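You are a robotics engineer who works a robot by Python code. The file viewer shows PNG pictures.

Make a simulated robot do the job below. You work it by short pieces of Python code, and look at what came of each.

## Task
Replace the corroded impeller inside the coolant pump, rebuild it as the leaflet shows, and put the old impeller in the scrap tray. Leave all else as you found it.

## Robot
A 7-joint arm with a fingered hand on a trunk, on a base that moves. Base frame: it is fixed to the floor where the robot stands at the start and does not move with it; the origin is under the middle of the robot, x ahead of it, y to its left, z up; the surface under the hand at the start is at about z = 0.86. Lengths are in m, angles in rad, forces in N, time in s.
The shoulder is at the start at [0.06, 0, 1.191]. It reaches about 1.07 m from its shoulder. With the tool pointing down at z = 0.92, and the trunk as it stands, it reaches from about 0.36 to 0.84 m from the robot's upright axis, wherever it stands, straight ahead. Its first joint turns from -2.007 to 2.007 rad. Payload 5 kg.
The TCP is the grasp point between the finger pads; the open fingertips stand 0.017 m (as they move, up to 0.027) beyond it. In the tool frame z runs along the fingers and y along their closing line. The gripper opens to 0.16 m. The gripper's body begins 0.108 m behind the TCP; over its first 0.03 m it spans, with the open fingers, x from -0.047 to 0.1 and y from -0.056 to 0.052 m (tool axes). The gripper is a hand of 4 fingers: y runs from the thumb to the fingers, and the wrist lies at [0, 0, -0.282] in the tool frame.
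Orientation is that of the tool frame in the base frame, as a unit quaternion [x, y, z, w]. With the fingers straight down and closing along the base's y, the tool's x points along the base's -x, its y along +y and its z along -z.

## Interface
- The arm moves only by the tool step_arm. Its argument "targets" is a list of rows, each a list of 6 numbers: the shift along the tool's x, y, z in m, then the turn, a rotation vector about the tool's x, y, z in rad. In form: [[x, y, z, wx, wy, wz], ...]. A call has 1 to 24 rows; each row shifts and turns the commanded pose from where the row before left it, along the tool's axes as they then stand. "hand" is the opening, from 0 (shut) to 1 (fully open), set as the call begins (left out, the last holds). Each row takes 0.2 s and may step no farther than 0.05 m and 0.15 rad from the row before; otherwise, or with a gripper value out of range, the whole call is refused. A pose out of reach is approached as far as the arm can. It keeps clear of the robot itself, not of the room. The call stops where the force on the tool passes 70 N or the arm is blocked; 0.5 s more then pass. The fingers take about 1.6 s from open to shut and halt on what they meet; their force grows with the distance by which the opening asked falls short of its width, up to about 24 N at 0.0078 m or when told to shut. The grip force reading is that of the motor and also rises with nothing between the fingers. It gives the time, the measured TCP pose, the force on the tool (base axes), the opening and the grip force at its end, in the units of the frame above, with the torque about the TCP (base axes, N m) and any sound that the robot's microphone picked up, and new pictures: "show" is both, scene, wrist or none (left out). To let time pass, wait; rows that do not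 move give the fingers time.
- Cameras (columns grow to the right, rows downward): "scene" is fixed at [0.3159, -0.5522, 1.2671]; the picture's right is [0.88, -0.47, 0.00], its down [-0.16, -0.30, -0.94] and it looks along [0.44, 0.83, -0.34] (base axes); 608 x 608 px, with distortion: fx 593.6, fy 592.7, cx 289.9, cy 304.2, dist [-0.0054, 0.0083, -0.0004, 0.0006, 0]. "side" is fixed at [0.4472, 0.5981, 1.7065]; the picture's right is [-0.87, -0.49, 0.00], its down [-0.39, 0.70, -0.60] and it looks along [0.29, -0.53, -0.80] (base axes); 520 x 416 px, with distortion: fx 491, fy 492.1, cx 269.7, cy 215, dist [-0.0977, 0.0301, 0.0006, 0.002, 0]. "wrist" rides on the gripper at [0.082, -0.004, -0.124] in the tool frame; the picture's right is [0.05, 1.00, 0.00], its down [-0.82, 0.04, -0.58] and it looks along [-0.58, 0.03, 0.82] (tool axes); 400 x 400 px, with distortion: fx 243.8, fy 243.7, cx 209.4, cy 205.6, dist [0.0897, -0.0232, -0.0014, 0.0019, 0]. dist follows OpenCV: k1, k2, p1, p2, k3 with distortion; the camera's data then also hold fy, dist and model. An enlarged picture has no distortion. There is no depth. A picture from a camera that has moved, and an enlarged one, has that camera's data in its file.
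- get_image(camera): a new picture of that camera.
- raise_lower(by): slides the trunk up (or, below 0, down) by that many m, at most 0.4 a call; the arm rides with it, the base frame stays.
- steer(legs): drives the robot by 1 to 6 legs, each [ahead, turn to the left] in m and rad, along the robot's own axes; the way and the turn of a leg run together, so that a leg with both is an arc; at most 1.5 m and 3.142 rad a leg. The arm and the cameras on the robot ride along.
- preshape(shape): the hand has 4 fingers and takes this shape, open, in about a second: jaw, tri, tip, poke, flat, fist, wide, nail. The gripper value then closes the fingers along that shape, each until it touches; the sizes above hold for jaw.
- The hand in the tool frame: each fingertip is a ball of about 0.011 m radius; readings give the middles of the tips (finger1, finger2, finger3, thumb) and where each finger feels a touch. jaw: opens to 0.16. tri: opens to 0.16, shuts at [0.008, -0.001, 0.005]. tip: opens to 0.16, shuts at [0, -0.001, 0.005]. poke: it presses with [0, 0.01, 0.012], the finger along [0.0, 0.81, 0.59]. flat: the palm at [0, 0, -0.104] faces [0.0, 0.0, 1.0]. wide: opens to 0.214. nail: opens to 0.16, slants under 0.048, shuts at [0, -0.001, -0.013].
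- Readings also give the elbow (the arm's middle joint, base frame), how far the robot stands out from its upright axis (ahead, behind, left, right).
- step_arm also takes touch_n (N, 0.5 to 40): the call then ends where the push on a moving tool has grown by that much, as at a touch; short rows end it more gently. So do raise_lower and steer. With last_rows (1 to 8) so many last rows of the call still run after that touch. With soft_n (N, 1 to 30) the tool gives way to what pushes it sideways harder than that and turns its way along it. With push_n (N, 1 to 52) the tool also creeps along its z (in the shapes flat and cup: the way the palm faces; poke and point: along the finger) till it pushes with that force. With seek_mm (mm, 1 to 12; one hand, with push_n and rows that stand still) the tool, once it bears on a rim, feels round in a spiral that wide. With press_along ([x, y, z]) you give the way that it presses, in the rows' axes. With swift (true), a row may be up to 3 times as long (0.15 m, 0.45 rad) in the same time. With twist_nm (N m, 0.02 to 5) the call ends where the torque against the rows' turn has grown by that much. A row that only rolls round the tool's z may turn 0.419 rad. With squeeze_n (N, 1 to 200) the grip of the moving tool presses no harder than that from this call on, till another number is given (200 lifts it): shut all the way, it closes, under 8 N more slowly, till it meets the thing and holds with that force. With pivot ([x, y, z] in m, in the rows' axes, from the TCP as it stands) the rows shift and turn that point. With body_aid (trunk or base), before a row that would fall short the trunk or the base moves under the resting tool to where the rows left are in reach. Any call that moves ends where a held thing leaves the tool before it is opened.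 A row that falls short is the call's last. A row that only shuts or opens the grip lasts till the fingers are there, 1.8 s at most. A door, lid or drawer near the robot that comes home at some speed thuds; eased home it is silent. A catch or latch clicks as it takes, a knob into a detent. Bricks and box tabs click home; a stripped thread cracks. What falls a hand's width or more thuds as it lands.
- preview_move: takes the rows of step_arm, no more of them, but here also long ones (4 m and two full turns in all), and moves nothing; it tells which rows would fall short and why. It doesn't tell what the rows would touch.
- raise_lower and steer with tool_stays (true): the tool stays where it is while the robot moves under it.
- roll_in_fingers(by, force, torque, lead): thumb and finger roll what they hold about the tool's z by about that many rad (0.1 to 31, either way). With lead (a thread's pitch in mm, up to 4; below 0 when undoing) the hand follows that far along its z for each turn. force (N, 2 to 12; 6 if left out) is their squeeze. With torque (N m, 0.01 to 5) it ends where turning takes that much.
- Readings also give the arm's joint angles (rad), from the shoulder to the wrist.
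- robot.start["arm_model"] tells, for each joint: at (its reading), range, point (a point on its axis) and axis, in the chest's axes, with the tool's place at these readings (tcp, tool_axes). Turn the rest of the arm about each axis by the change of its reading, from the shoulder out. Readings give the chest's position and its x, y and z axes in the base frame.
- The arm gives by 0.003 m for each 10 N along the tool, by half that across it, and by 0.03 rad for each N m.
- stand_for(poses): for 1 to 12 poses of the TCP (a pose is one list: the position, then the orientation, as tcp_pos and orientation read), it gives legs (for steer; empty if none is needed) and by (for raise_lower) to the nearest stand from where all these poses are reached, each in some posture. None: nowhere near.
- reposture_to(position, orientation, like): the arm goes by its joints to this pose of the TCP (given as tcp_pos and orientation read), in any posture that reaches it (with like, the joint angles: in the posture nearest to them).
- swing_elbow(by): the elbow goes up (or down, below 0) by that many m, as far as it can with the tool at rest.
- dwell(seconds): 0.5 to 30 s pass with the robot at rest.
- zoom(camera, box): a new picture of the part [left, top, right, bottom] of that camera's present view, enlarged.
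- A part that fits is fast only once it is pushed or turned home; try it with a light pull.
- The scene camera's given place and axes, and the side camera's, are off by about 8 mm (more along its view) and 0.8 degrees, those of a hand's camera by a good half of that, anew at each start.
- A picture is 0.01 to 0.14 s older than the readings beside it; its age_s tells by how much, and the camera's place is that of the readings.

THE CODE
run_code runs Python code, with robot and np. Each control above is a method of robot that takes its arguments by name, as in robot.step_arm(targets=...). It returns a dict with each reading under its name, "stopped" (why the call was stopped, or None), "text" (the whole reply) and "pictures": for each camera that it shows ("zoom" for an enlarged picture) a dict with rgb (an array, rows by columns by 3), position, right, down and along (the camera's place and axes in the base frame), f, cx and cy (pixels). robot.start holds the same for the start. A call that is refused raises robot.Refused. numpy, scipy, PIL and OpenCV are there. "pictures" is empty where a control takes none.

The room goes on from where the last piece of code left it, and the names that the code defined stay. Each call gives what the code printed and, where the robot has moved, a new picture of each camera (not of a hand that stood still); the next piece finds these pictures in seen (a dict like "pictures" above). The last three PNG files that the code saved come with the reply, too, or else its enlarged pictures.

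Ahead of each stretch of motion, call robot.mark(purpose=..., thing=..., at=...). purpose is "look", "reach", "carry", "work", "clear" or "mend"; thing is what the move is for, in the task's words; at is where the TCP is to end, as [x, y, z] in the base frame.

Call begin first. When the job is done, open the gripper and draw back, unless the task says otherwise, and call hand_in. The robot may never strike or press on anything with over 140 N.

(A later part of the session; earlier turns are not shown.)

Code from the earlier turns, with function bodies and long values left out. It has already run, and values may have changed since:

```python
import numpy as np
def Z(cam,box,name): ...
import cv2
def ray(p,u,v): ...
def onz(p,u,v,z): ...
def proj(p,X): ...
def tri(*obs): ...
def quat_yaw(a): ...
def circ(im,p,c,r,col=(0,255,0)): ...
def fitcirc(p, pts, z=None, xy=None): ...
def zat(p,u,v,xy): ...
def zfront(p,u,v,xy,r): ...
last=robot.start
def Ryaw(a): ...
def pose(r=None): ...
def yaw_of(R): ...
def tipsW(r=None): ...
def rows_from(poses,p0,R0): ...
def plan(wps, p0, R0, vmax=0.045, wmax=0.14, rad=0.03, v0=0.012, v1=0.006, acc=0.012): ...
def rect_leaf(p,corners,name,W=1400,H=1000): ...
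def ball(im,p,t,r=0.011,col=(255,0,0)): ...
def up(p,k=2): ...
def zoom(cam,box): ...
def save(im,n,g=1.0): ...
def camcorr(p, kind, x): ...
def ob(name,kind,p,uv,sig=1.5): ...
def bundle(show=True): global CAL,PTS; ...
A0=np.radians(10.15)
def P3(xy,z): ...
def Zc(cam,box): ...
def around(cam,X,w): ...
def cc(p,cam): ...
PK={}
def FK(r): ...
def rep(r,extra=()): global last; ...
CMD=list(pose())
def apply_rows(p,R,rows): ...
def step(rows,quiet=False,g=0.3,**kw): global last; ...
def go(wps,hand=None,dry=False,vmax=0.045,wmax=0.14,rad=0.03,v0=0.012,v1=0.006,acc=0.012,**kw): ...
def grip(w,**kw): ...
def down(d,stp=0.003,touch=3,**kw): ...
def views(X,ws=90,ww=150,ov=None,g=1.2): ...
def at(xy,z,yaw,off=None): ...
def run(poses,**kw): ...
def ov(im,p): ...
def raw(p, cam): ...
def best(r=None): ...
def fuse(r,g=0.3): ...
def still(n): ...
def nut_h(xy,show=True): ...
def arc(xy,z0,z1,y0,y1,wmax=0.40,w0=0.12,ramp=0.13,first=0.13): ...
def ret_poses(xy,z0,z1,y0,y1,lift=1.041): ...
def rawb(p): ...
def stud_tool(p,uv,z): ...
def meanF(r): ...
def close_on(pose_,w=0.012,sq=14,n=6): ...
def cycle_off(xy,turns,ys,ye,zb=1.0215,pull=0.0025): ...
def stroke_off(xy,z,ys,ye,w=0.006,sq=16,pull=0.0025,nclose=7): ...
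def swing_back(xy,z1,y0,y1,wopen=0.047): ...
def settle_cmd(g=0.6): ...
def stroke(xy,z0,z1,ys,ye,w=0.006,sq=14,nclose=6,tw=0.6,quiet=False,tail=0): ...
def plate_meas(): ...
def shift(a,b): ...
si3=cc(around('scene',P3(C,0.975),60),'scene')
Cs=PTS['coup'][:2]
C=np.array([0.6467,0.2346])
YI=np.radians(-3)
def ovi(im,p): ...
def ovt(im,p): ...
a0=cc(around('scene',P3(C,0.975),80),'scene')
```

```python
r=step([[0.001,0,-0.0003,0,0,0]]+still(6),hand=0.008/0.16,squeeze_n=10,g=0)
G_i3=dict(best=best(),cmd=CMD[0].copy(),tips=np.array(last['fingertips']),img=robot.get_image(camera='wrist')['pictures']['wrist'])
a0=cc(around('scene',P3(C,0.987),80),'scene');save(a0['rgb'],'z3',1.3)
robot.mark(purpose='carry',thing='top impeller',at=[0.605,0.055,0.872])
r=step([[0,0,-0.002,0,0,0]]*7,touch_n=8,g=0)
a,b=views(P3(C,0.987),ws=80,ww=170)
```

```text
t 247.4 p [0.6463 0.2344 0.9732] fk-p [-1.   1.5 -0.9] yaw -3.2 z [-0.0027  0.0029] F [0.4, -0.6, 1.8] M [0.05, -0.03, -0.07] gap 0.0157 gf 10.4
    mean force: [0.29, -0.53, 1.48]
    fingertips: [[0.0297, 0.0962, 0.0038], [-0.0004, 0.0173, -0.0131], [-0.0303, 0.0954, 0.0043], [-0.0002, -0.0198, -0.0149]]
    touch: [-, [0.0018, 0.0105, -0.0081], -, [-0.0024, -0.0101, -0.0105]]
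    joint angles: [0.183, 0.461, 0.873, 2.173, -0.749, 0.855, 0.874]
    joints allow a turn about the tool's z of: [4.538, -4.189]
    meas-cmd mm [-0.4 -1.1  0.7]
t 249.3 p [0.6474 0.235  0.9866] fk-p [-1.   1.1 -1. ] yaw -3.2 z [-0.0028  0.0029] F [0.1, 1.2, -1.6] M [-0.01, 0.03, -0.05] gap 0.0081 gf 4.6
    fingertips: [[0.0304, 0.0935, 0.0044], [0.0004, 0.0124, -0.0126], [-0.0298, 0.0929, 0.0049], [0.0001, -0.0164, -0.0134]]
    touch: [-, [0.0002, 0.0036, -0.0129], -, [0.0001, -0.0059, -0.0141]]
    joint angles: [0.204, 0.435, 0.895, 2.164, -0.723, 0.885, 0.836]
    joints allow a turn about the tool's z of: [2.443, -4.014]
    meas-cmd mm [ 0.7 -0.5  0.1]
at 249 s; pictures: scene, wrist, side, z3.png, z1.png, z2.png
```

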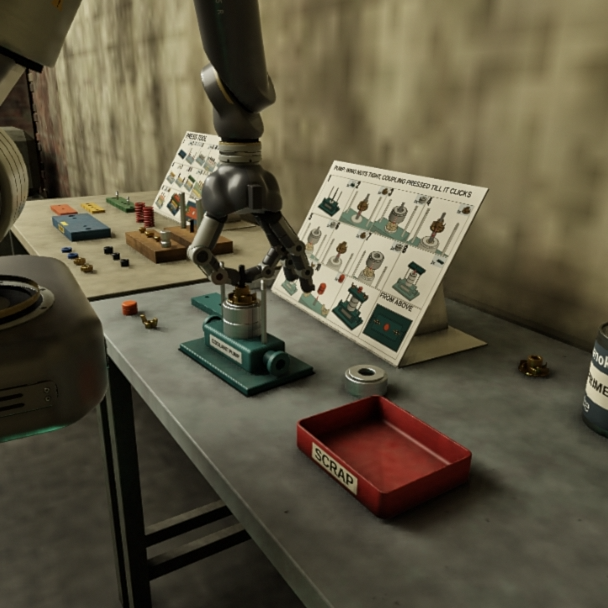

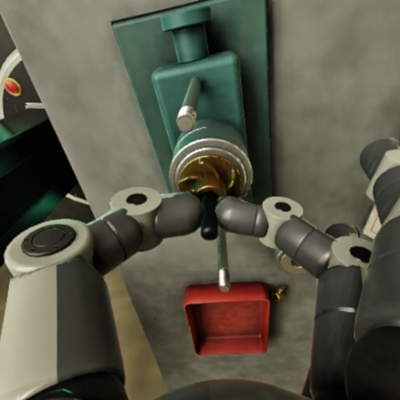

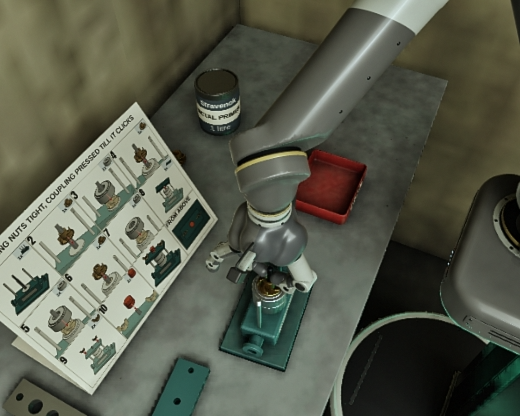

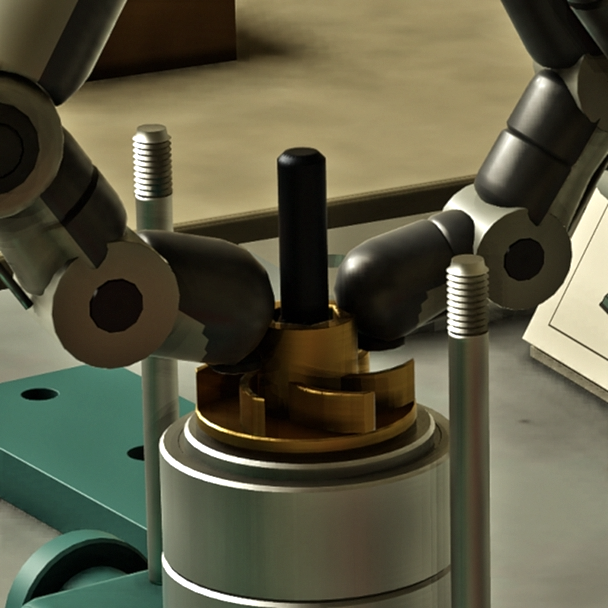

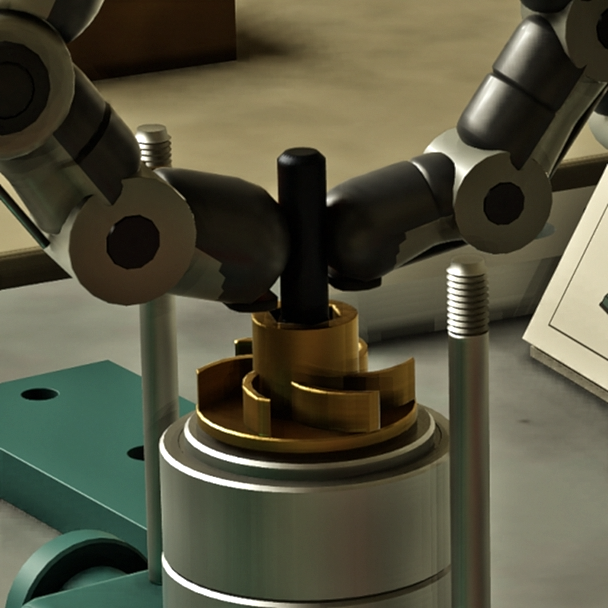

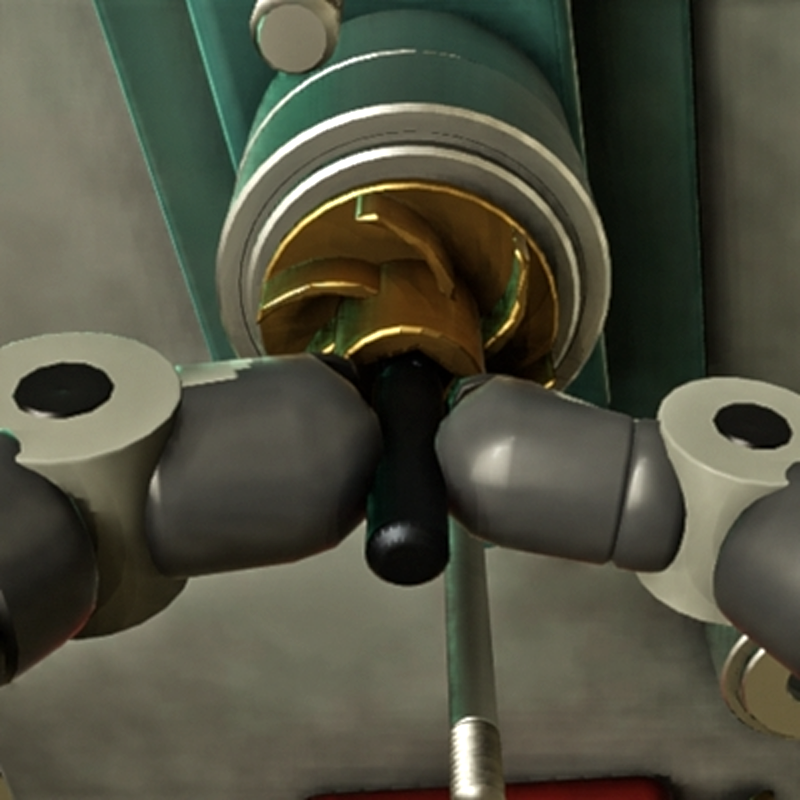

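```python
C=np.array([0.6464,0.2355])
robot.mark(purpose='mend',thing='top impeller',at=[*map(float,C),0.961])
r=step(still(3),hand=0.049/0.16,g=0.5,quiet=True)
r=run([at(C,z,YI,0) for z in (0.980,0.973,0.967,0.963,0.9612)],touch_n=3,g=0.5)
print(best())
settle_cmd(0.5)
r=step(rows_from([at(C,0.9609,YI,0)],*CMD)+still(5),hand=0.028/0.16,squeeze_n=14,g=0)
print(best())
G_i3=dict(best=best(),cmd=CMD[0].copy(),tips=np.array(last['fingertips']),img=robot.get_image(camera='wrist')['pictures']['wrist'])
a0=cc(around('scene',P3(C,0.987),80),'scene');save(a0['rgb'],'z3',1.3)
robot.mark(purpose='carry',thing='top impeller',at=[0.605,0.055,0.861])
r=step([[0,0,-0.002,0,0,0]]*5,touch_n=8,g=0)
a,b=views(P3(C,0.987),ws=80,ww=170)
```

```text
t 252.6 p [0.6479 0.2351 0.9621] fk-p [-2.5  1.  -1.1] yaw -2.6 z [ 0.0056 -0.003 ] F [-0.3, 0.8, 0.6] M [-0.02, -0.02, -0.02] gap 0.0492 gf 0.2
    fingertips: [[0.0299, 0.1229, -0.014], [-0.0005, 0.0353, -0.0112], [-0.0297, 0.1246, -0.0146], [0.0008, -0.0369, -0.0127]]
    joint angles: [0.15, 0.476, 0.84, 2.182, -0.773, 0.822, 0.906]
    joints allow a turn about the tool's z of: [4.363, -4.189]
    meas-cmd mm [ 1.5 -0.4  0.9]
[0.6464 0.2356 0.9614]
t 254.3 p [0.6467 0.2366 0.9614] fk-p [-1.2  0.9 -1.6] yaw -3.1 z [-0.0015 -0.0014] F [-1.3, 0.3, 0.2] M [-0.01, 0.01, -0.05] gap 0.0366 gf 14.3
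    mean force: [-0.55, 0.06, -0.12]
    fingertips: [[0.0305, 0.0997, 0.0017], [0.0009, 0.0288, -0.0123], [-0.0299, 0.0984, 0.0014], [-0.0001, -0.0317, -0.0139]]
    touch: [-, [-0.0003, 0.02, -0.0127], -, [0.0012, -0.0218, -0.0131]]
    joint angles: [0.148, 0.482, 0.838, 2.178, -0.77, 0.822, 0.908]
    joints allow a turn about the tool's z of: [4.363, -4.189]
    meas-cmd mm [0.3 1.1 0.5]
[0.6459 0.237  0.9604]
t 255.6 p [0.6474 0.236  0.9716] fk-p [-1.5  0.2 -2.1] yaw -3.1 z [-0.0001 -0.0028] F [-0.7, -0.1, -0.8] M [-0.02, -0.02, 0.0] gap 0.0363 gf 14.3
    fingertips: [[0.0298, 0.0939, 0.0044], [0.0009, 0.0288, -0.0123], [-0.0308, 0.0944, 0.0038], [-0.0001, -0.0317, -0.0139]]
    touch: [-, [-0.0015, 0.0207, -0.0123], -, [0.0003, -0.0215, -0.0117]]
    joint angles: [0.166, 0.461, 0.855, 2.175, -0.75, 0.843, 0.881]
    joints allow a turn about the tool's z of: [4.538, -4.189]
    meas-cmd mm [1.  0.5 0.7]
at 256 s; pictures: scene, wrist, side, z3.png, z1.png, z2.png
```

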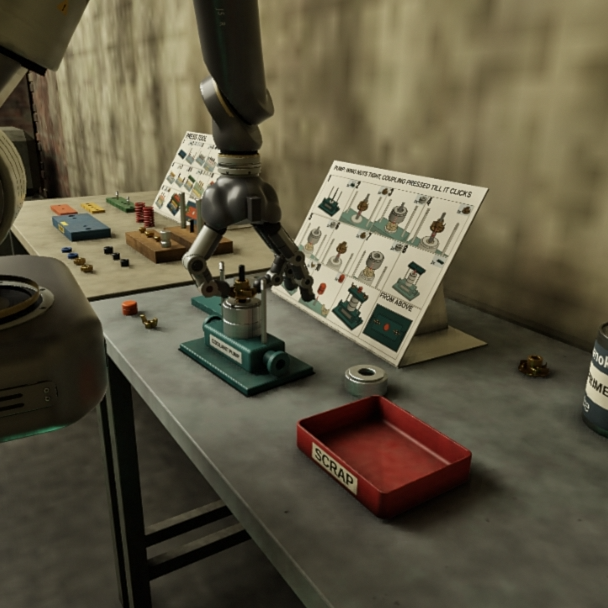

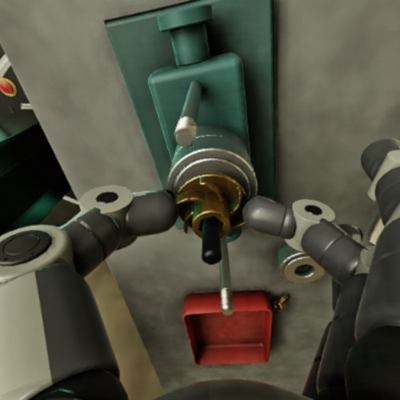

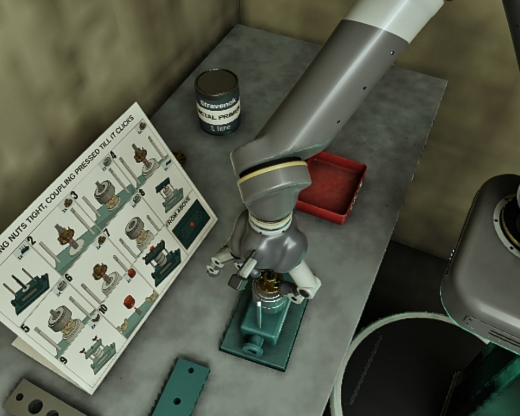

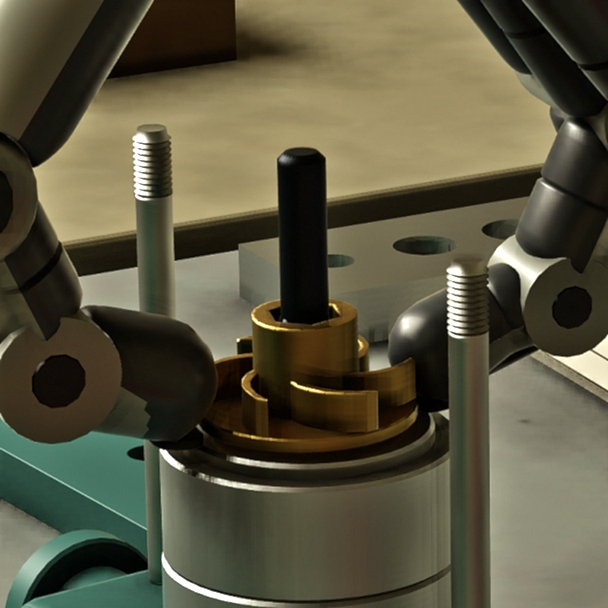

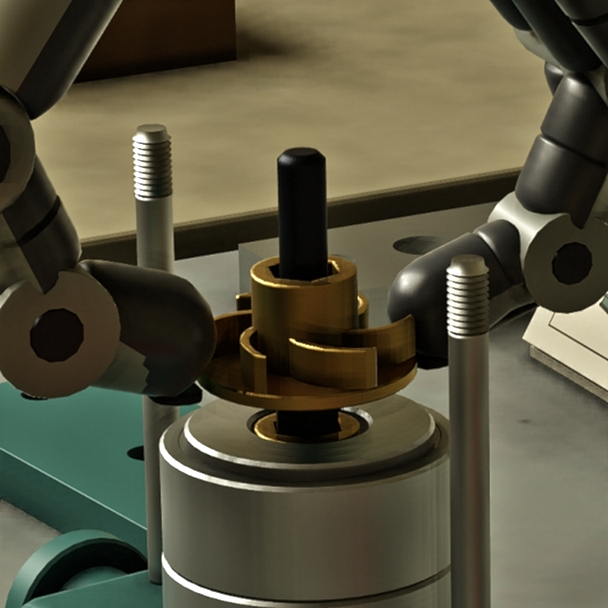

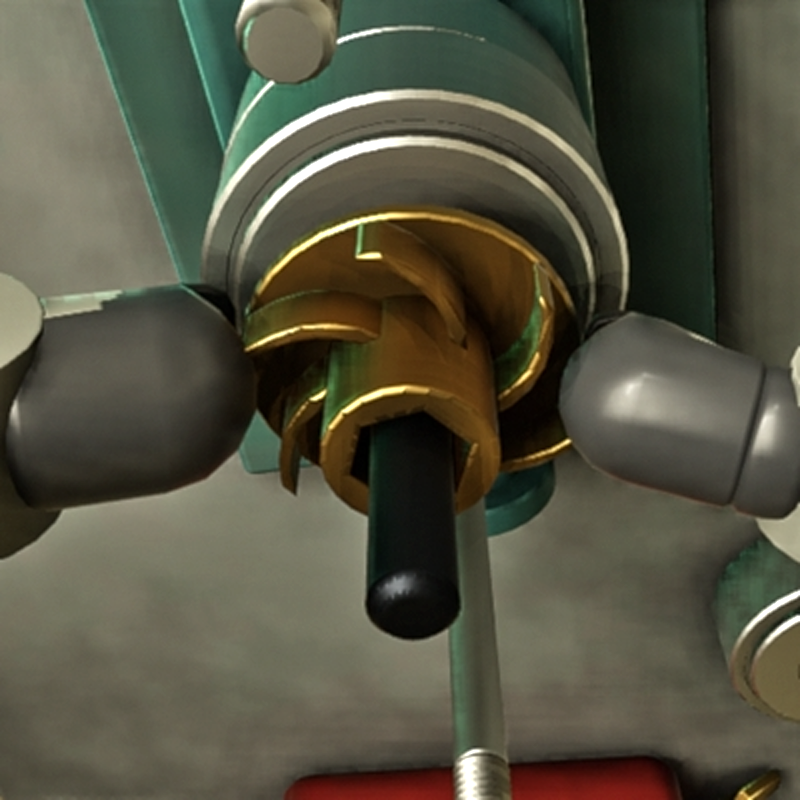

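```python
def touchz(r=None):
    r=r or last
    for l in r['text'].split('\n'):
        if l.startswith('touch'):
            t=eval(l.split(':',1)[1].replace(' -,',' None,').replace('[-,','[None,').replace(' -]',' None]'));return t
    return [None]*4
r=step([[0,0,-0.003,0,0,0]]*4+[[0,0,-0.005,0,0,0]]*5,touch_n=6,g=0)
t=touchz();ok=(not r['stopped']) and t[1] and t[3] and t[1][2]<-0.0095 and t[3][2]<-0.0095
print(ok)
a0=cc(around('scene',P3(C,1.0),80),'scene');save(a0['rgb'],'z3',1.3)
if ok:
    R3=np.array([0.765,0.0715]);YP=np.radians(-28)
    robot.mark(purpose='carry',thing='top impeller',at=[*map(float,R3),0.887])
    p=CMD[0]
    r=go([([p[0],p[1],1.045],None),([0.745,0.10,1.035],Ryaw(YP)),at(R3,0.96,YP,0),at(R3,0.897,YP,0)],rad=0.03,vmax=0.03,acc=0.006,v0=0.006,g=0.5)
    a,b=views(P3(R3,0.895),ws=80,ww=200)
```

```text
t 257.7 p [0.6474 0.2348 1.0072] fk-p [0.  0.4 0.5] yaw -3.1 z [-0.0015 -0.0014] F [0.1, -1.0, 0.0] M [-0.01, 0.0, -0.02] gap 0.0364 gf 14.3
    fingertips: [[0.0298, 0.0939, 0.0044], [0.0009, 0.0288, -0.0123], [-0.0308, 0.0944, 0.0038], [-0.0001, -0.0317, -0.0139]]
    touch: [-, [-0.0008, 0.0211, -0.0117], -, [0.0008, -0.0216, -0.0116]]
    joint angles: [0.232, 0.382, 0.92, 2.152, -0.672, 0.929, 0.768]
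    joints allow a turn about the tool's z of: [2.443, -4.014]
    meas-cmd mm [ 1.  -0.7 -0.7]
True
t 261.2 p [0.765  0.0714 0.8963] fk-p [-1.  -0.  -0.6] yaw -27.7 z [-0.0027  0.0007] F [0.2, 0.1, -1.1] M [-0.02, -0.01, -0.01] gap 0.0364 gf 13.8
    fingertips: [[0.0298, 0.0939, 0.0044], [0.0009, 0.0288, -0.0123], [-0.0308, 0.0944, 0.0038], [-0.0001, -0.0317, -0.0139]]
    touch: [-, [-0.0011, 0.0208, -0.0126], -, [0.001, -0.0221, -0.0113]]
    joint angles: [0.358, 0.663, 0.602, 2.023, -0.812, 0.747, 0.948]
    joints allow a turn about the tool's z of: [4.014, -4.189]
    meas-cmd mm [ 0.  -0.1 -0.7]
at 261 s; pictures: scene, wrist, side, z3.png, z1.png, z2.png
```

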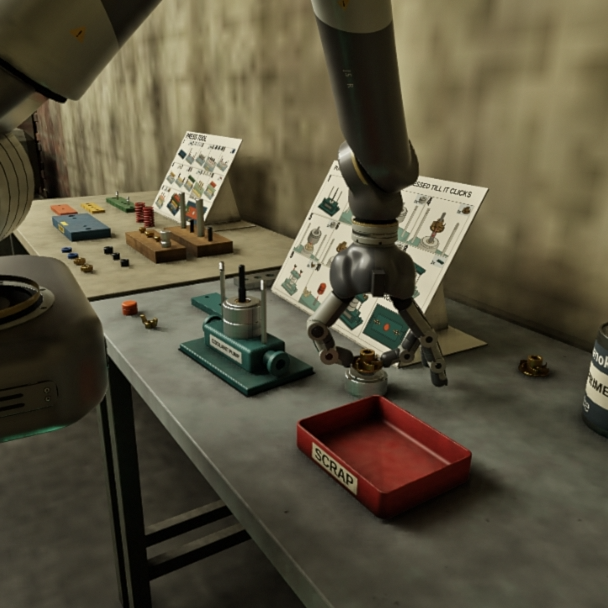

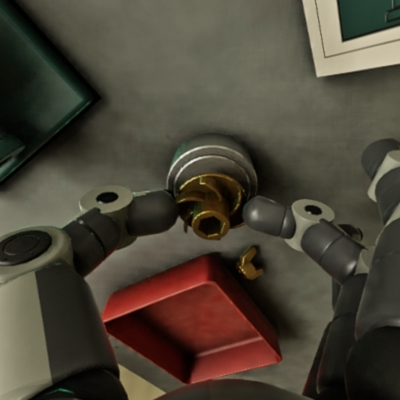

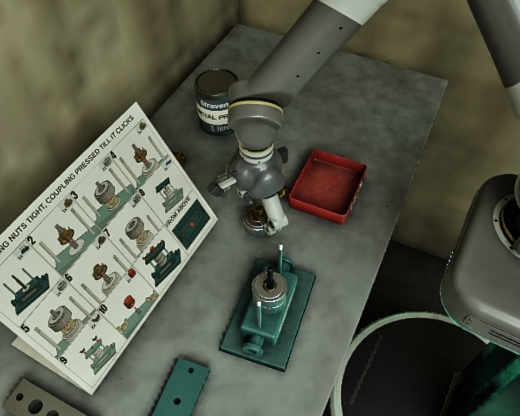

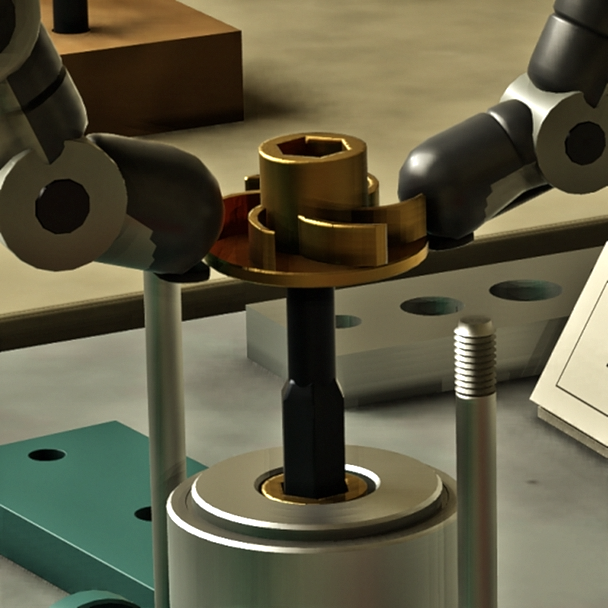

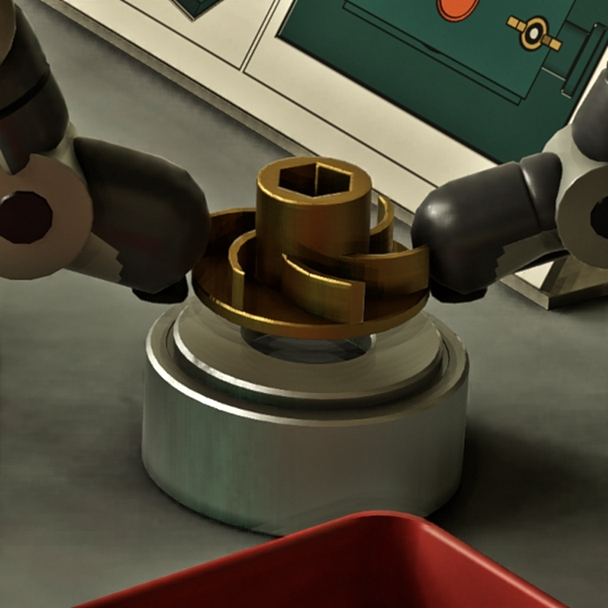

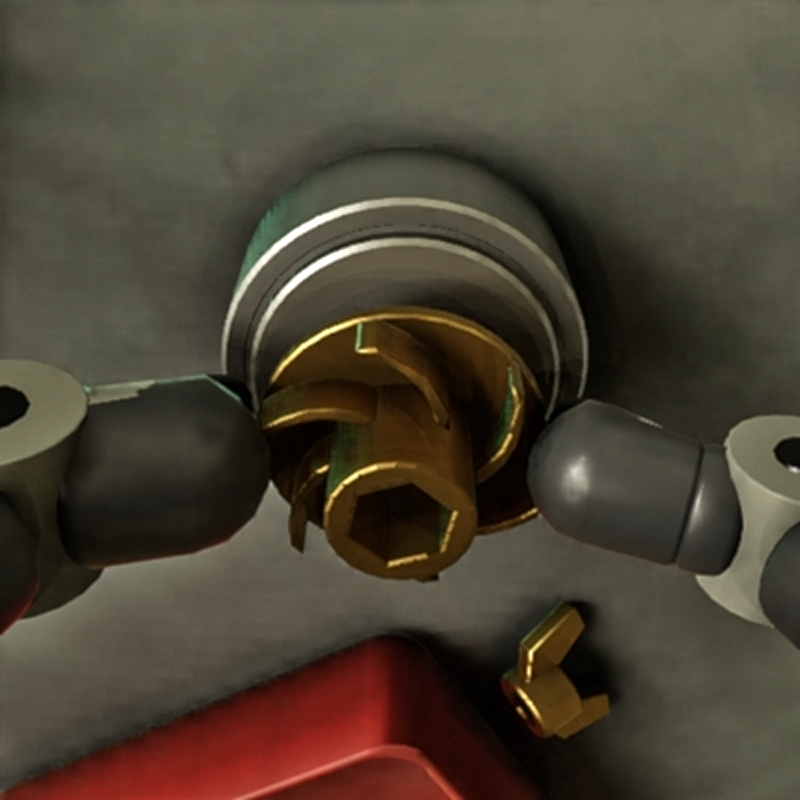

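```python
r=down(0.014,0.002,2.5)
PK['i3_pose']=(best(),yaw_of(pose()[1]));print(PK['i3_pose'])
robot.mark(purpose='clear',thing='top impeller',at=[0.765,0.07,0.98])
r=step(still(3),hand=0.049/0.16,g=0.4)
PK['i3_open']=(best(),yaw_of(pose()[1]),robot.get_image(camera='wrist')['pictures']['wrist'])
p=CMD[0]
r=go([([p[0],p[1],0.96],None),([0.72,0.125,1.065],Ryaw(0.0))],rad=0.03,v1=0.015,quiet=True,g=0)
robot.mark(purpose='reach',thing='middle casing ring',at=[*map(float,C),0.9545])
rep(robot.preshape(shape='jaw'))
r=go([at(C,1.065,A0,0.0008),at(C,0.99,A0,0.0008)],hand=0.074/0.16,squeeze_n=200,rad=0.03,vmax=0.025,g=0.6)
b=cc(up(around('wrist',P3(C,0.96),200)),'wrist');im=b['rgb'].copy();circ(im,b,[*C,0.959],0.0294);save(im,'z2',1.2)
a=around('scene',P3(R3,0.895),70);save(a['rgb'],'z1',1.2)
```

```text
t 263.2 p [0.765  0.0714 0.8877] fk-p [ 0.2  1.4 -1.5] yaw -27.6 z [-0.0027  0.0007] F [-0.6, -0.7, 1.8] M [-0.04, 0.01, 0.0] gap 0.0363 gf 14.0
    fingertips: [[0.0298, 0.0939, 0.0044], [0.0009, 0.0288, -0.0123], [-0.0308, 0.0944, 0.0038], [0.0003, -0.0311, -0.0146]]
    touch: [-, [-0.0015, 0.021, -0.0119], -, [0.0006, -0.0223, -0.0131]]
    joint angles: [0.342, 0.682, 0.585, 2.019, -0.82, 0.726, 0.965]
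    joints allow a turn about the tool's z of: [4.014, -4.189]
    stopped in row 7: the force on the tool changed by as much as was asked; the commanded pose now lies on the row's line, as far along as the tool got
    meas-cmd mm [ 0.4 -0.  -0. ]
(array([0.7648, 0.0721, 0.8867]), np.float64(-0.48241629366265515))
t 264.9 p [0.765  0.0715 0.8874] fk-p [-0.9  1.3 -1.7] yaw -27.7 z [-0.0027  0.0007] F [1.0, 0.6, -0.7] M [0.03, 0.03, -0.02] gap 0.0493 gf 0.1
    mean force: [0.05, -0.05, 0.33]
    fingertips: [[0.0295, 0.125, -0.015], [-0.0006, 0.035, -0.0106], [-0.0302, 0.1245, -0.0138], [-0.0003, -0.0368, -0.0131]]
    joint angles: [0.342, 0.682, 0.585, 2.021, -0.82, 0.726, 0.967]
    joints allow a turn about the tool's z of: [4.014, -4.189]
    meas-cmd mm [ 0.3 -0.1 -0. ]
t 267.7 p [0.7231 0.1249 1.0635] fk-p [-1.7  0.3 -0.9] yaw -0.3 z [0. 0.] F [-0.5, 0.6, 0.1] M [-0.05, 0.01, 0.0] gap 0.1589 gf 0.1
    fingertips: [[0.0297, 0.0918, 0.0062], [-0.0001, 0.0853, 0.0068], [-0.0302, 0.0899, 0.006], [0.0002, -0.0886, 0.0061]]
    joint angles: [0.555, 0.328, 0.955, 2.037, -0.628, 1.098, 0.283]
t 270.1 p [0.6485 0.2351 0.9888] fk-p [-0.9  0.5 -0.7] yaw 10.1 z [-0.0041 -0.0018] F [-0.5, -0.3, 0.3] M [-0.01, -0.02, 0.01] gap 0.073 gf 0.2
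    fingertips: [[0.0298, 0.0473, 0.0061], [0.0, 0.0474, 0.006], [-0.0301, 0.0461, 0.0054], [0.0, -0.0493, 0.0039]]
    joint angles: [0.225, 0.438, 0.92, 2.162, -0.74, 0.897, 0.614]
    joints allow a turn about the tool's z of: [2.793, -3.84]
    meas-cmd mm [ 1.3 -0.5 -1.2]
at 270 s; pictures: scene, wrist, side, z2.png, z1.png
```

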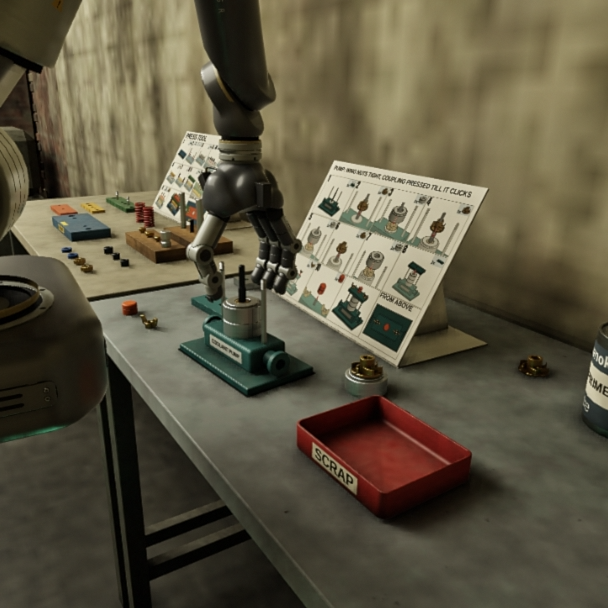

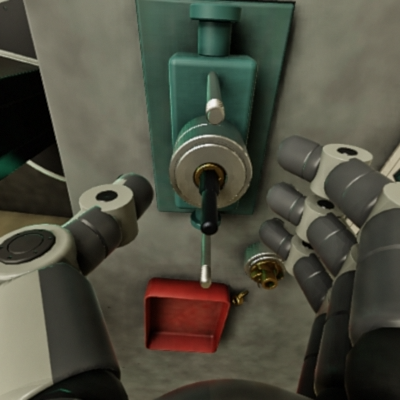

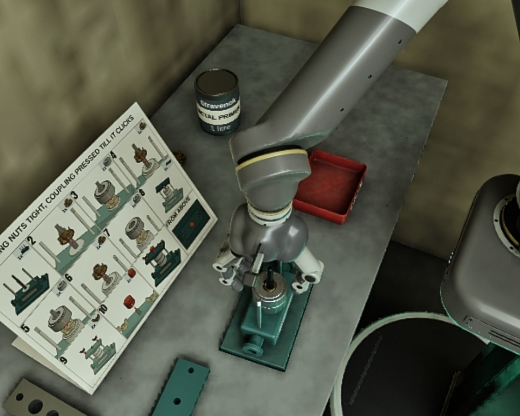

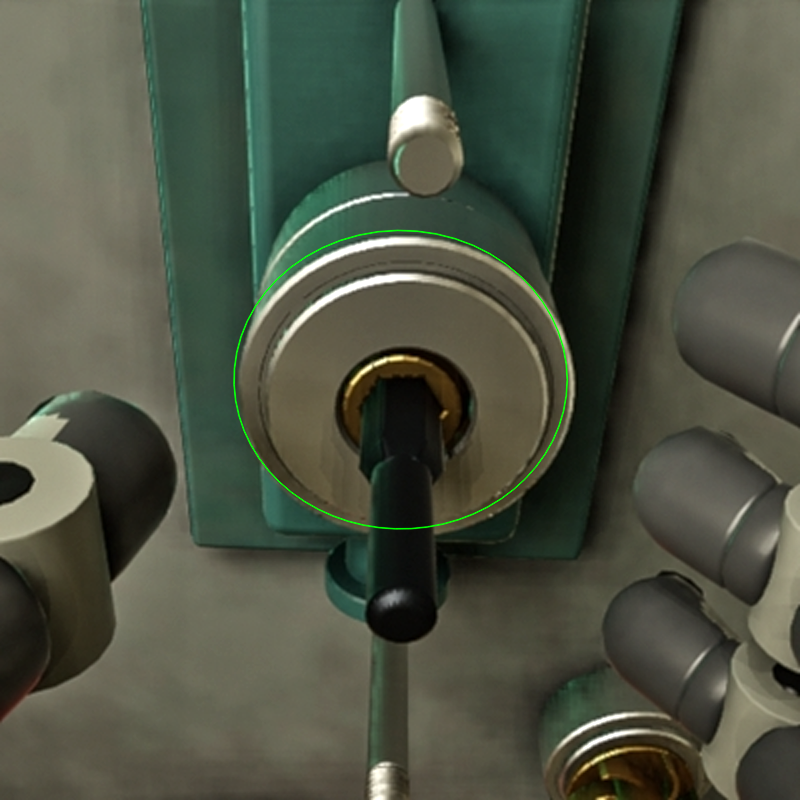

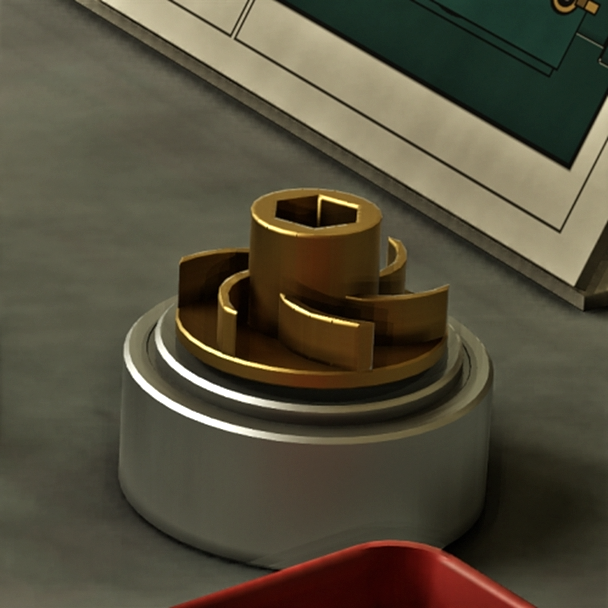

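```python
def take_ring(z,name,dest):
    r=go([at(C,z,A0,0.0008)],g=0.5,quiet=True)
    r=step(rows_from([at(C,z,A0,0.0008)],*CMD)+still(7),hand=0,g=0)
    G=dict(best=best(),cmd=CMD[0].copy(),tips=np.array(r['fingertips']),img=robot.get_image(camera='wrist')['pictures']['wrist'])
    robot.mark(purpose='carry',thing=name,at=[*map(float,dest),0.881])
    r=step([[0,0,-0.003,0,0,0]]*2+[[0,0,-0.005,0,0,0]]*4,touch_n=12,g=0)
    return G
R2=np.array([0.85,-0.065])
G_r2=take_ring(0.9547,'middle casing ring',R2)
if not last['stopped']:
    p=CMD[0]
    r=go([([p[0],p[1],1.07],None),([0.83,-0.04,1.05],Ryaw(0.0)),(P3(R2,0.96),None),(P3(R2,0.889),None)],rad=0.028,vmax=0.04,acc=0.006,v0=0.006,g=0.4)
if not r['stopped']: r=down(0.014,0.002,3)
print(best())
si2=cc(around('scene',P3(C,0.955),60),'scene');di2=cc(around('side',P3(C,0.955),60),'side')
save(si2['rgb'],'z1',1.4);save(cv2.resize(di2['rgb'],None,fx=1.5,fy=1.5,interpolation=cv2.INTER_CUBIC),'z2',1.4)
```

```text
t 273.2 p [0.649  0.2352 0.9547] fk-p [-1.3  1.8 -0.3] yaw 10.1 z [-0.0041 -0.0018] F [0.1, 0.2, -0.4] M [0.02, -0.01, -0.04] gap 0.048 gf 4.6
    mean force: [-0.04, -0.06, 0.17]
    fingertips: [[0.0304, 0.0212, 0.0067], [0.0009, 0.039, 0.0061], [-0.0295, 0.0262, 0.006], [-0.0002, -0.0429, 0.004]]
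    touch: [[0.0222, 0.0155, 0.0067], -, [-0.0234, 0.0199, 0.006], [-0.0008, -0.0304, 0.0044]]
    joint angles: [0.166, 0.511, 0.86, 2.175, -0.819, 0.827, 0.717]
    joints allow a turn about the tool's z of: [4.538, -3.84]
    meas-cmd mm [ 1.8 -0.4  0. ]
t 274.8 p [0.6478 0.2358 0.9816] fk-p [-0.9  0.5 -0.7] yaw 10.1 z [-0.0041 -0.0018] F [0.5, 0.0, -2.5] M [0.01, 0.0, 0.02] gap 0.0449 gf 24.5
    fingertips: [[0.0302, 0.019, 0.0063], [-0.0007, 0.0381, 0.0059], [-0.0299, 0.0249, 0.0054], [-0.0001, -0.0388, 0.0029]]
    touch: [[0.0238, 0.0151, 0.006], [-0.0019, 0.0305, 0.0055], [-0.0239, 0.0196, 0.0057], [-0.0022, -0.03, 0.0046]]
    joint angles: [0.215, 0.454, 0.913, 2.168, -0.761, 0.881, 0.642]
    joints allow a turn about the tool's z of: [4.712, -3.84]
    meas-cmd mm [0.6 0.2 0.9]
t 279.2 p [ 0.8513 -0.0635  0.8889] fk-p [-1.4  0.2 -0.6] yaw 0.0 z [0.     0.0028] F [-1.0, -0.3, -1.2] M [0.0, 0.0, 0.0] gap 0.0449 gf 24.6
    fingertips: [[0.0302, 0.019, 0.0063], [-0.0007, 0.0381, 0.0059], [-0.0299, 0.0249, 0.0054], [-0.0001, -0.0388, 0.0029]]
    touch: [[0.0244, 0.014, 0.0064], [-0.0021, 0.0307, 0.0058], [-0.0239, 0.0197, 0.0067], [-0.002, -0.0301, 0.0041]]
    joint angles: [0.586, 0.838, 0.632, 1.735, -0.906, 0.925, 0.124]
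    joints allow a turn about the tool's z of: [4.712, -3.316]
    meas-cmd mm [ 1.3  1.5 -0.1]
t 281.0 p [ 0.8509 -0.0639  0.8812] fk-p [-1.9  0.6 -1.5] yaw -0.2 z [0.0028 0.0028] F [-0.1, 0.1, -1.6] M [-0.07, 0.01, -0.01] gap 0.0449 gf 24.1
    fingertips: [[0.0302, 0.019, 0.0063], [0.0007, 0.0366, 0.0062], [-0.03, 0.024, 0.0056], [-0.0001, -0.0388, 0.0029]]
    touch: [[0.0242, 0.0147, 0.0066], [-0.0028, 0.0293, 0.0059], [-0.0246, 0.0199, 0.0054], [-0.0022, -0.0302, 0.0041]]
    joint angles: [0.579, 0.85, 0.621, 1.737, -0.909, 0.906, 0.136]
    joints allow a turn about the tool's z of: [4.712, -3.316]
    stopped in row 7: the force on the tool changed by as much as was asked; the commanded pose now lies on the row's line, as far along as the tool got
    meas-cmd mm [ 0.8  0.5 -0. ]
[ 0.8497 -0.0636  0.8802]
at 281 s; pictures: scene, wrist, side, z1.png, z2.png
```

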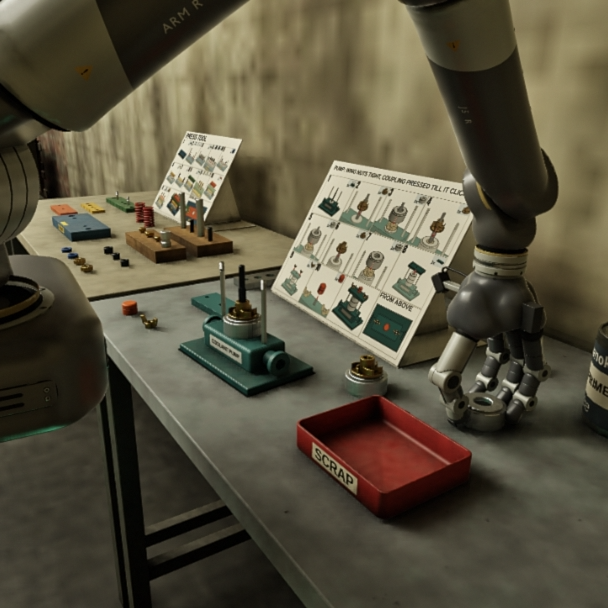

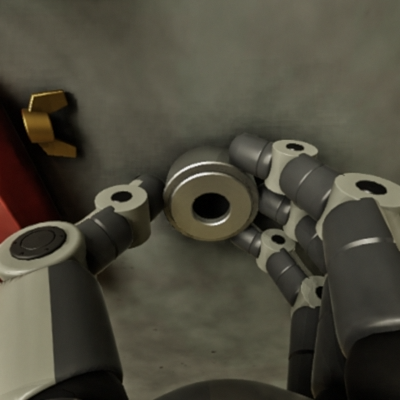

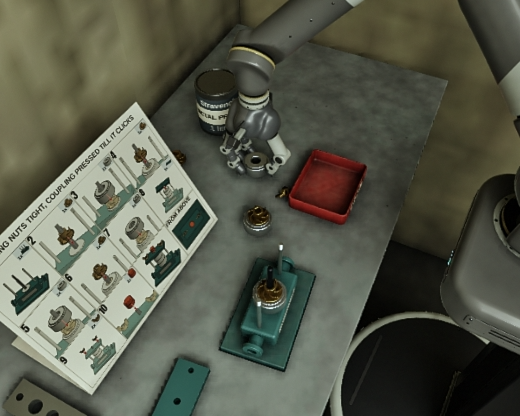

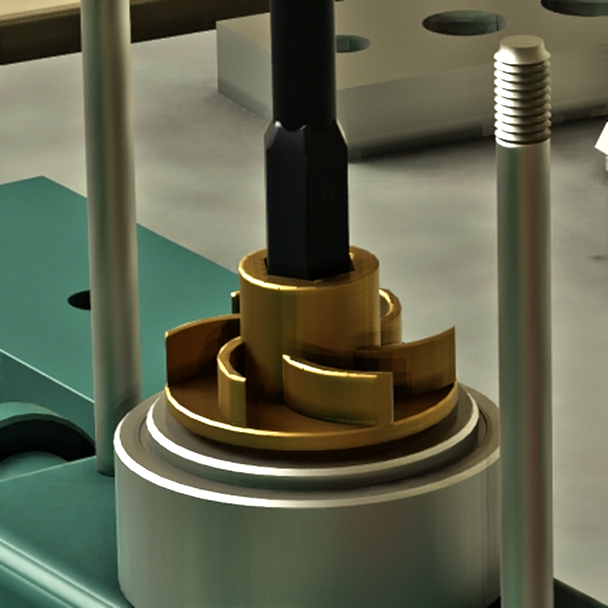

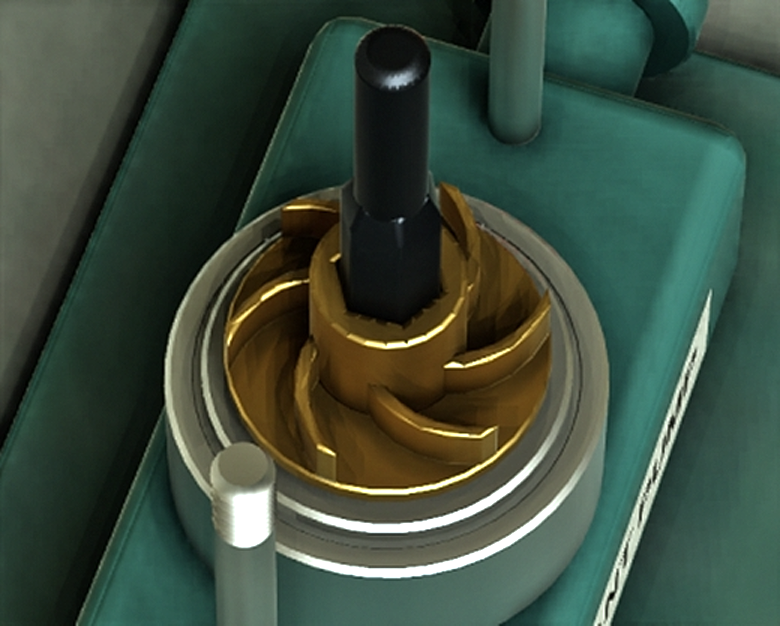

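```python
PK['r2_pose']=(best(),yaw_of(pose()[1]))
robot.mark(purpose='clear',thing='middle casing ring',at=[0.85,-0.065,0.96])
r=step(still(5),hand=0.074/0.16,g=0.4)
PK['r2_open']=(best(),yaw_of(pose()[1]),robot.get_image(camera='wrist')['pictures']['wrist'])
p=CMD[0]
r=go([([p[0],p[1],0.96],None),([0.78,0.02,1.05],None)],rad=0.03,v1=0.015,quiet=True,g=0)
C=np.array([0.6463,0.2352])
robot.mark(purpose='reach',thing='middle impeller',at=[*map(float,C),0.9363])
rep(robot.preshape(shape='nail'))
r=go([at(C,1.06,A0,0),at(C,1.0,A0,0)],hand=0.05/0.16,rad=0.03,vmax=0.028,g=0.5,quiet=True)
r=go([at(C,0.958,A0,0)],g=0.5,v1=0.01)
b=cc(up(around('wrist',P3(C,0.95),200)),'wrist');im=b['rgb'].copy();circ(im,b,[*C,0.949],0.022);save(im,'z2',1.2)
a=around('scene',P3(C,0.96),90);save(a['rgb'],'z1',1.2)
```

```text
t 282.9 p [ 0.8496 -0.0661  0.8812] fk-p [-0.8  1.8 -1.4] yaw -0.0 z [0.0028 0.0028] F [-0.5, 0.0, -0.2] M [0.01, 0.01, 0.04] gap 0.0747 gf 0.0
    mean force: [0.3, 0.02, -0.19]
    fingertips: [[0.0305, 0.047, 0.006], [0.0, 0.0487, 0.0062], [-0.0306, 0.0478, 0.0056], [-0.0003, -0.05, 0.0039]]
    joint angles: [0.581, 0.85, 0.621, 1.737, -0.909, 0.906, 0.133]
    joints allow a turn about the tool's z of: [4.712, -3.316]
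    meas-cmd mm [-0.4 -2.   0.3]
t 285.7 p [0.7791 0.0191 1.0488] fk-p [-1.1  0.8 -0.4] yaw 0.0 z [0.     0.0028] F [0.8, -0.4, 0.7] M [0.02, 0.0, 0.0] gap 0.1594 gf 0.0
    fingertips: [[0.0306, 0.1187, -0.0098], [0.0001, 0.0896, 0.0071], [-0.0297, 0.1178, -0.0086], [-0.0001, -0.0906, 0.0051]]
    joint angles: [0.663, 0.433, 0.845, 1.93, -0.695, 1.112, 0.066]
t 289.7 p [0.6485 0.235  0.9583] fk-p [-2.3  0.7 -0.2] yaw 10.1 z [-0.0028 -0.0002] F [-0.1, 0.1, 0.8] M [0.0, 0.0, 0.02] gap 0.05 gf 0.2
    fingertips: [[0.0295, 0.1249, -0.0151], [-0.001, 0.0366, -0.0103], [-0.0303, 0.1253, -0.0147], [-0.0001, -0.0382, -0.0121]]
    joint angles: [0.166, 0.497, 0.86, 2.178, -0.805, 0.833, 0.703]
    joints allow a turn about the tool's z of: [4.712, -3.84]
    meas-cmd mm [ 2.2 -0.2  0.3]
at 290 s; pictures: scene, wrist, side, z2.png, z1.png
```

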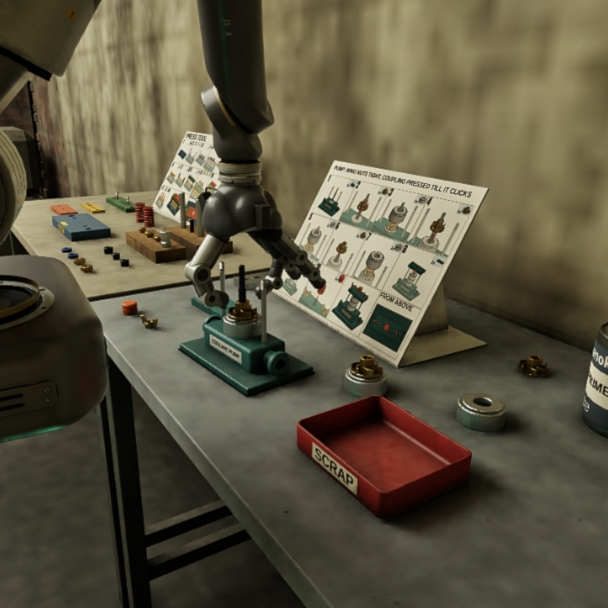

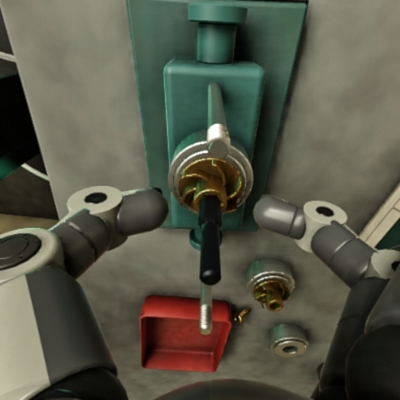

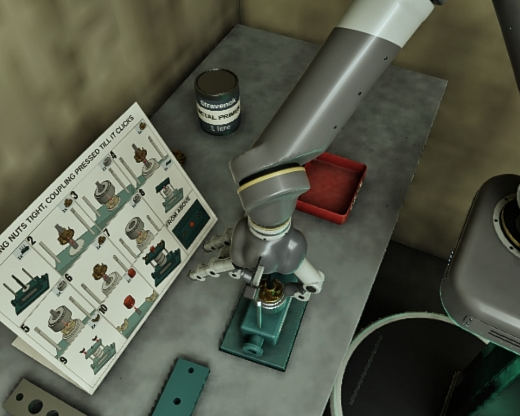

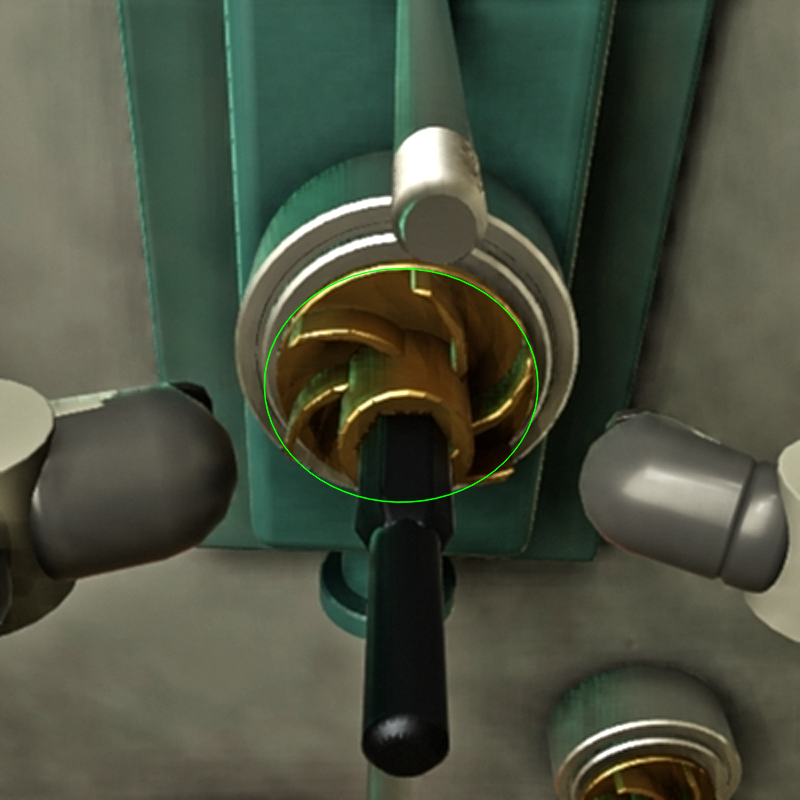

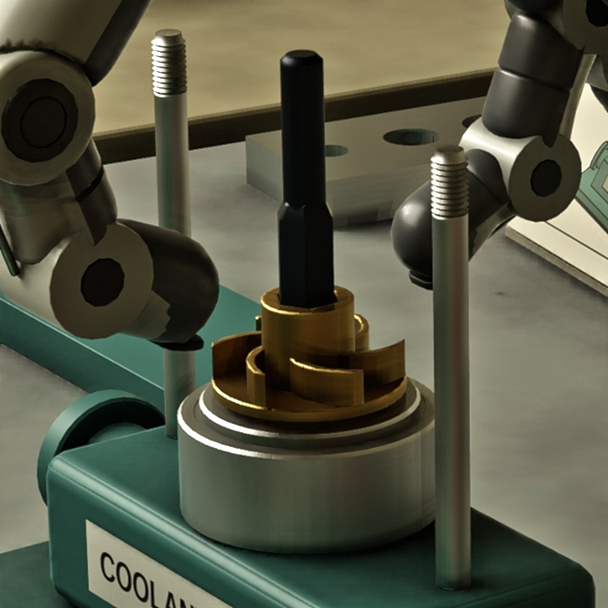

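```python
h2=zat(si2,309,268,Cs)[2];h3=zat(si3,307,236,Cs)[2];print('pitch',h3-h2)
PITCH=h3-h2
zI2=0.9605-PITCH
r=run([at(C,z,A0,0) for z in (0.952,0.946,0.941,0.938,zI2+0.0003)],touch_n=3,g=0.5,hand=0.048/0.16)
print(best());settle_cmd(0.4)
r=step(rows_from([at(C,zI2,A0,0)],*CMD)+still(6),hand=0.028/0.16,squeeze_n=14,g=0)
print(best())
G_i2=dict(best=best(),cmd=CMD[0].copy(),tips=np.array(last['fingertips']),img=robot.get_image(camera='wrist')['pictures']['wrist'])
robot.mark(purpose='carry',thing='middle impeller',at=[*map(float,R2),0.887])
r=step([[0,0,-0.002,0,0,0]]*5,touch_n=5,g=0)
def held(lim=-0.0095):
    t=touchz();return bool((not last['stopped']) and t[1] and t[3] and t[1][2]<lim and t[3][2]<lim and abs(t[1][1])>0.018)
if held(): r=step([[0,0,-0.003,0,0,0]]*4+[[0,0,-0.005,0,0,0]]*9,touch_n=5,g=0)
a,b=views(P3(C,0.99),ws=100,ww=170)
```

```text
pitch 0.024198569748039134
t 291.3 p [0.6472 0.2345 0.9373] fk-p [-1.3  1.3 -0.6] yaw 10.1 z [0. 0.] F [-0.1, 0.4, 0.7] M [0.02, 0.0, 0.0] gap 0.0485 gf 0.1
    fingertips: [[0.0298, 0.1242, -0.0153], [0.0001, 0.0338, -0.0117], [-0.0303, 0.1253, -0.0147], [0.0003, -0.0368, -0.0142]]
    joint angles: [0.126, 0.536, 0.812, 2.187, -0.843, 0.78, 0.759]
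    joints allow a turn about the tool's z of: [4.538, -4.014]
    meas-cmd mm [ 0.9 -0.7  0.7]
[0.6463 0.2351 0.9368]
t 293.2 p [0.6463 0.2346 0.9358] fk-p [-0.7  1.2 -0.2] yaw 10.1 z [0. 0.] F [-2.2, -0.7, -0.4] M [-0.01, -0.02, 0.01] gap 0.0391 gf 13.9
    mean force: [-2.58, -0.47, 0.01]
    fingertips: [[0.0302, 0.0959, 0.0041], [0.0, 0.0298, -0.0119], [-0.0301, 0.0947, 0.0042], [0.0, -0.0312, -0.0141]]
    touch: [-, [0.0009, 0.0222, -0.0123], -, [-0.0008, -0.0214, -0.0122]]
    joint angles: [0.122, 0.538, 0.808, 2.187, -0.845, 0.778, 0.764]
    joints allow a turn about the tool's z of: [4.538, -4.014]
    meas-cmd mm [ 0.  -0.6 -0.5]
[0.6457 0.2352 0.9355]
t 294.5 p [0.6459 0.2342 0.9471] fk-p [ 0.2  0.9 -1.7] yaw 10.1 z [-0.0013 -0.0015] F [-2.4, 1.8, -0.9] M [0.01, 0.0, 0.01] gap 0.0385 gf 14.1
    fingertips: [[0.0302, 0.0959, 0.0041], [0.0, 0.0298, -0.0119], [-0.0301, 0.0947, 0.0042], [0.0, -0.0312, -0.0141]]
    touch: [-, [0.0011, 0.0222, -0.0116], -, [-0.0005, -0.0225, -0.013]]
    joint angles: [0.14, 0.517, 0.827, 2.185, -0.824, 0.799, 0.735]
    joints allow a turn about the tool's z of: [4.538, -4.014]
    meas-cmd mm [-0.4 -1.   0.8]
t 297.5 p [0.6482 0.2348 1.0049] fk-p [-1.6  1.3 -0.3] yaw 10.1 z [0. 0.] F [0.0, 1.1, -0.5] M [0.0, -0.02, 0.0] gap 0.0385 gf 14.1
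    fingertips: [[0.0302, 0.0959, 0.0041], [0.0, 0.0298, -0.0119], [-0.0301, 0.0947, 0.0042], [0.0, -0.0312, -0.0141]]
    touch: [-, [0.0004, 0.0213, -0.0123], -, [-0.0029, -0.0223, -0.0128]]
    joint angles: [0.255, 0.405, 0.956, 2.154, -0.714, 0.935, 0.574]
    joints allow a turn about the tool's z of: [2.793, -3.84]
    meas-cmd mm [ 1.9 -0.4  1.6]
at 297 s; pictures: scene, wrist, side, z1.png, z2.png
```

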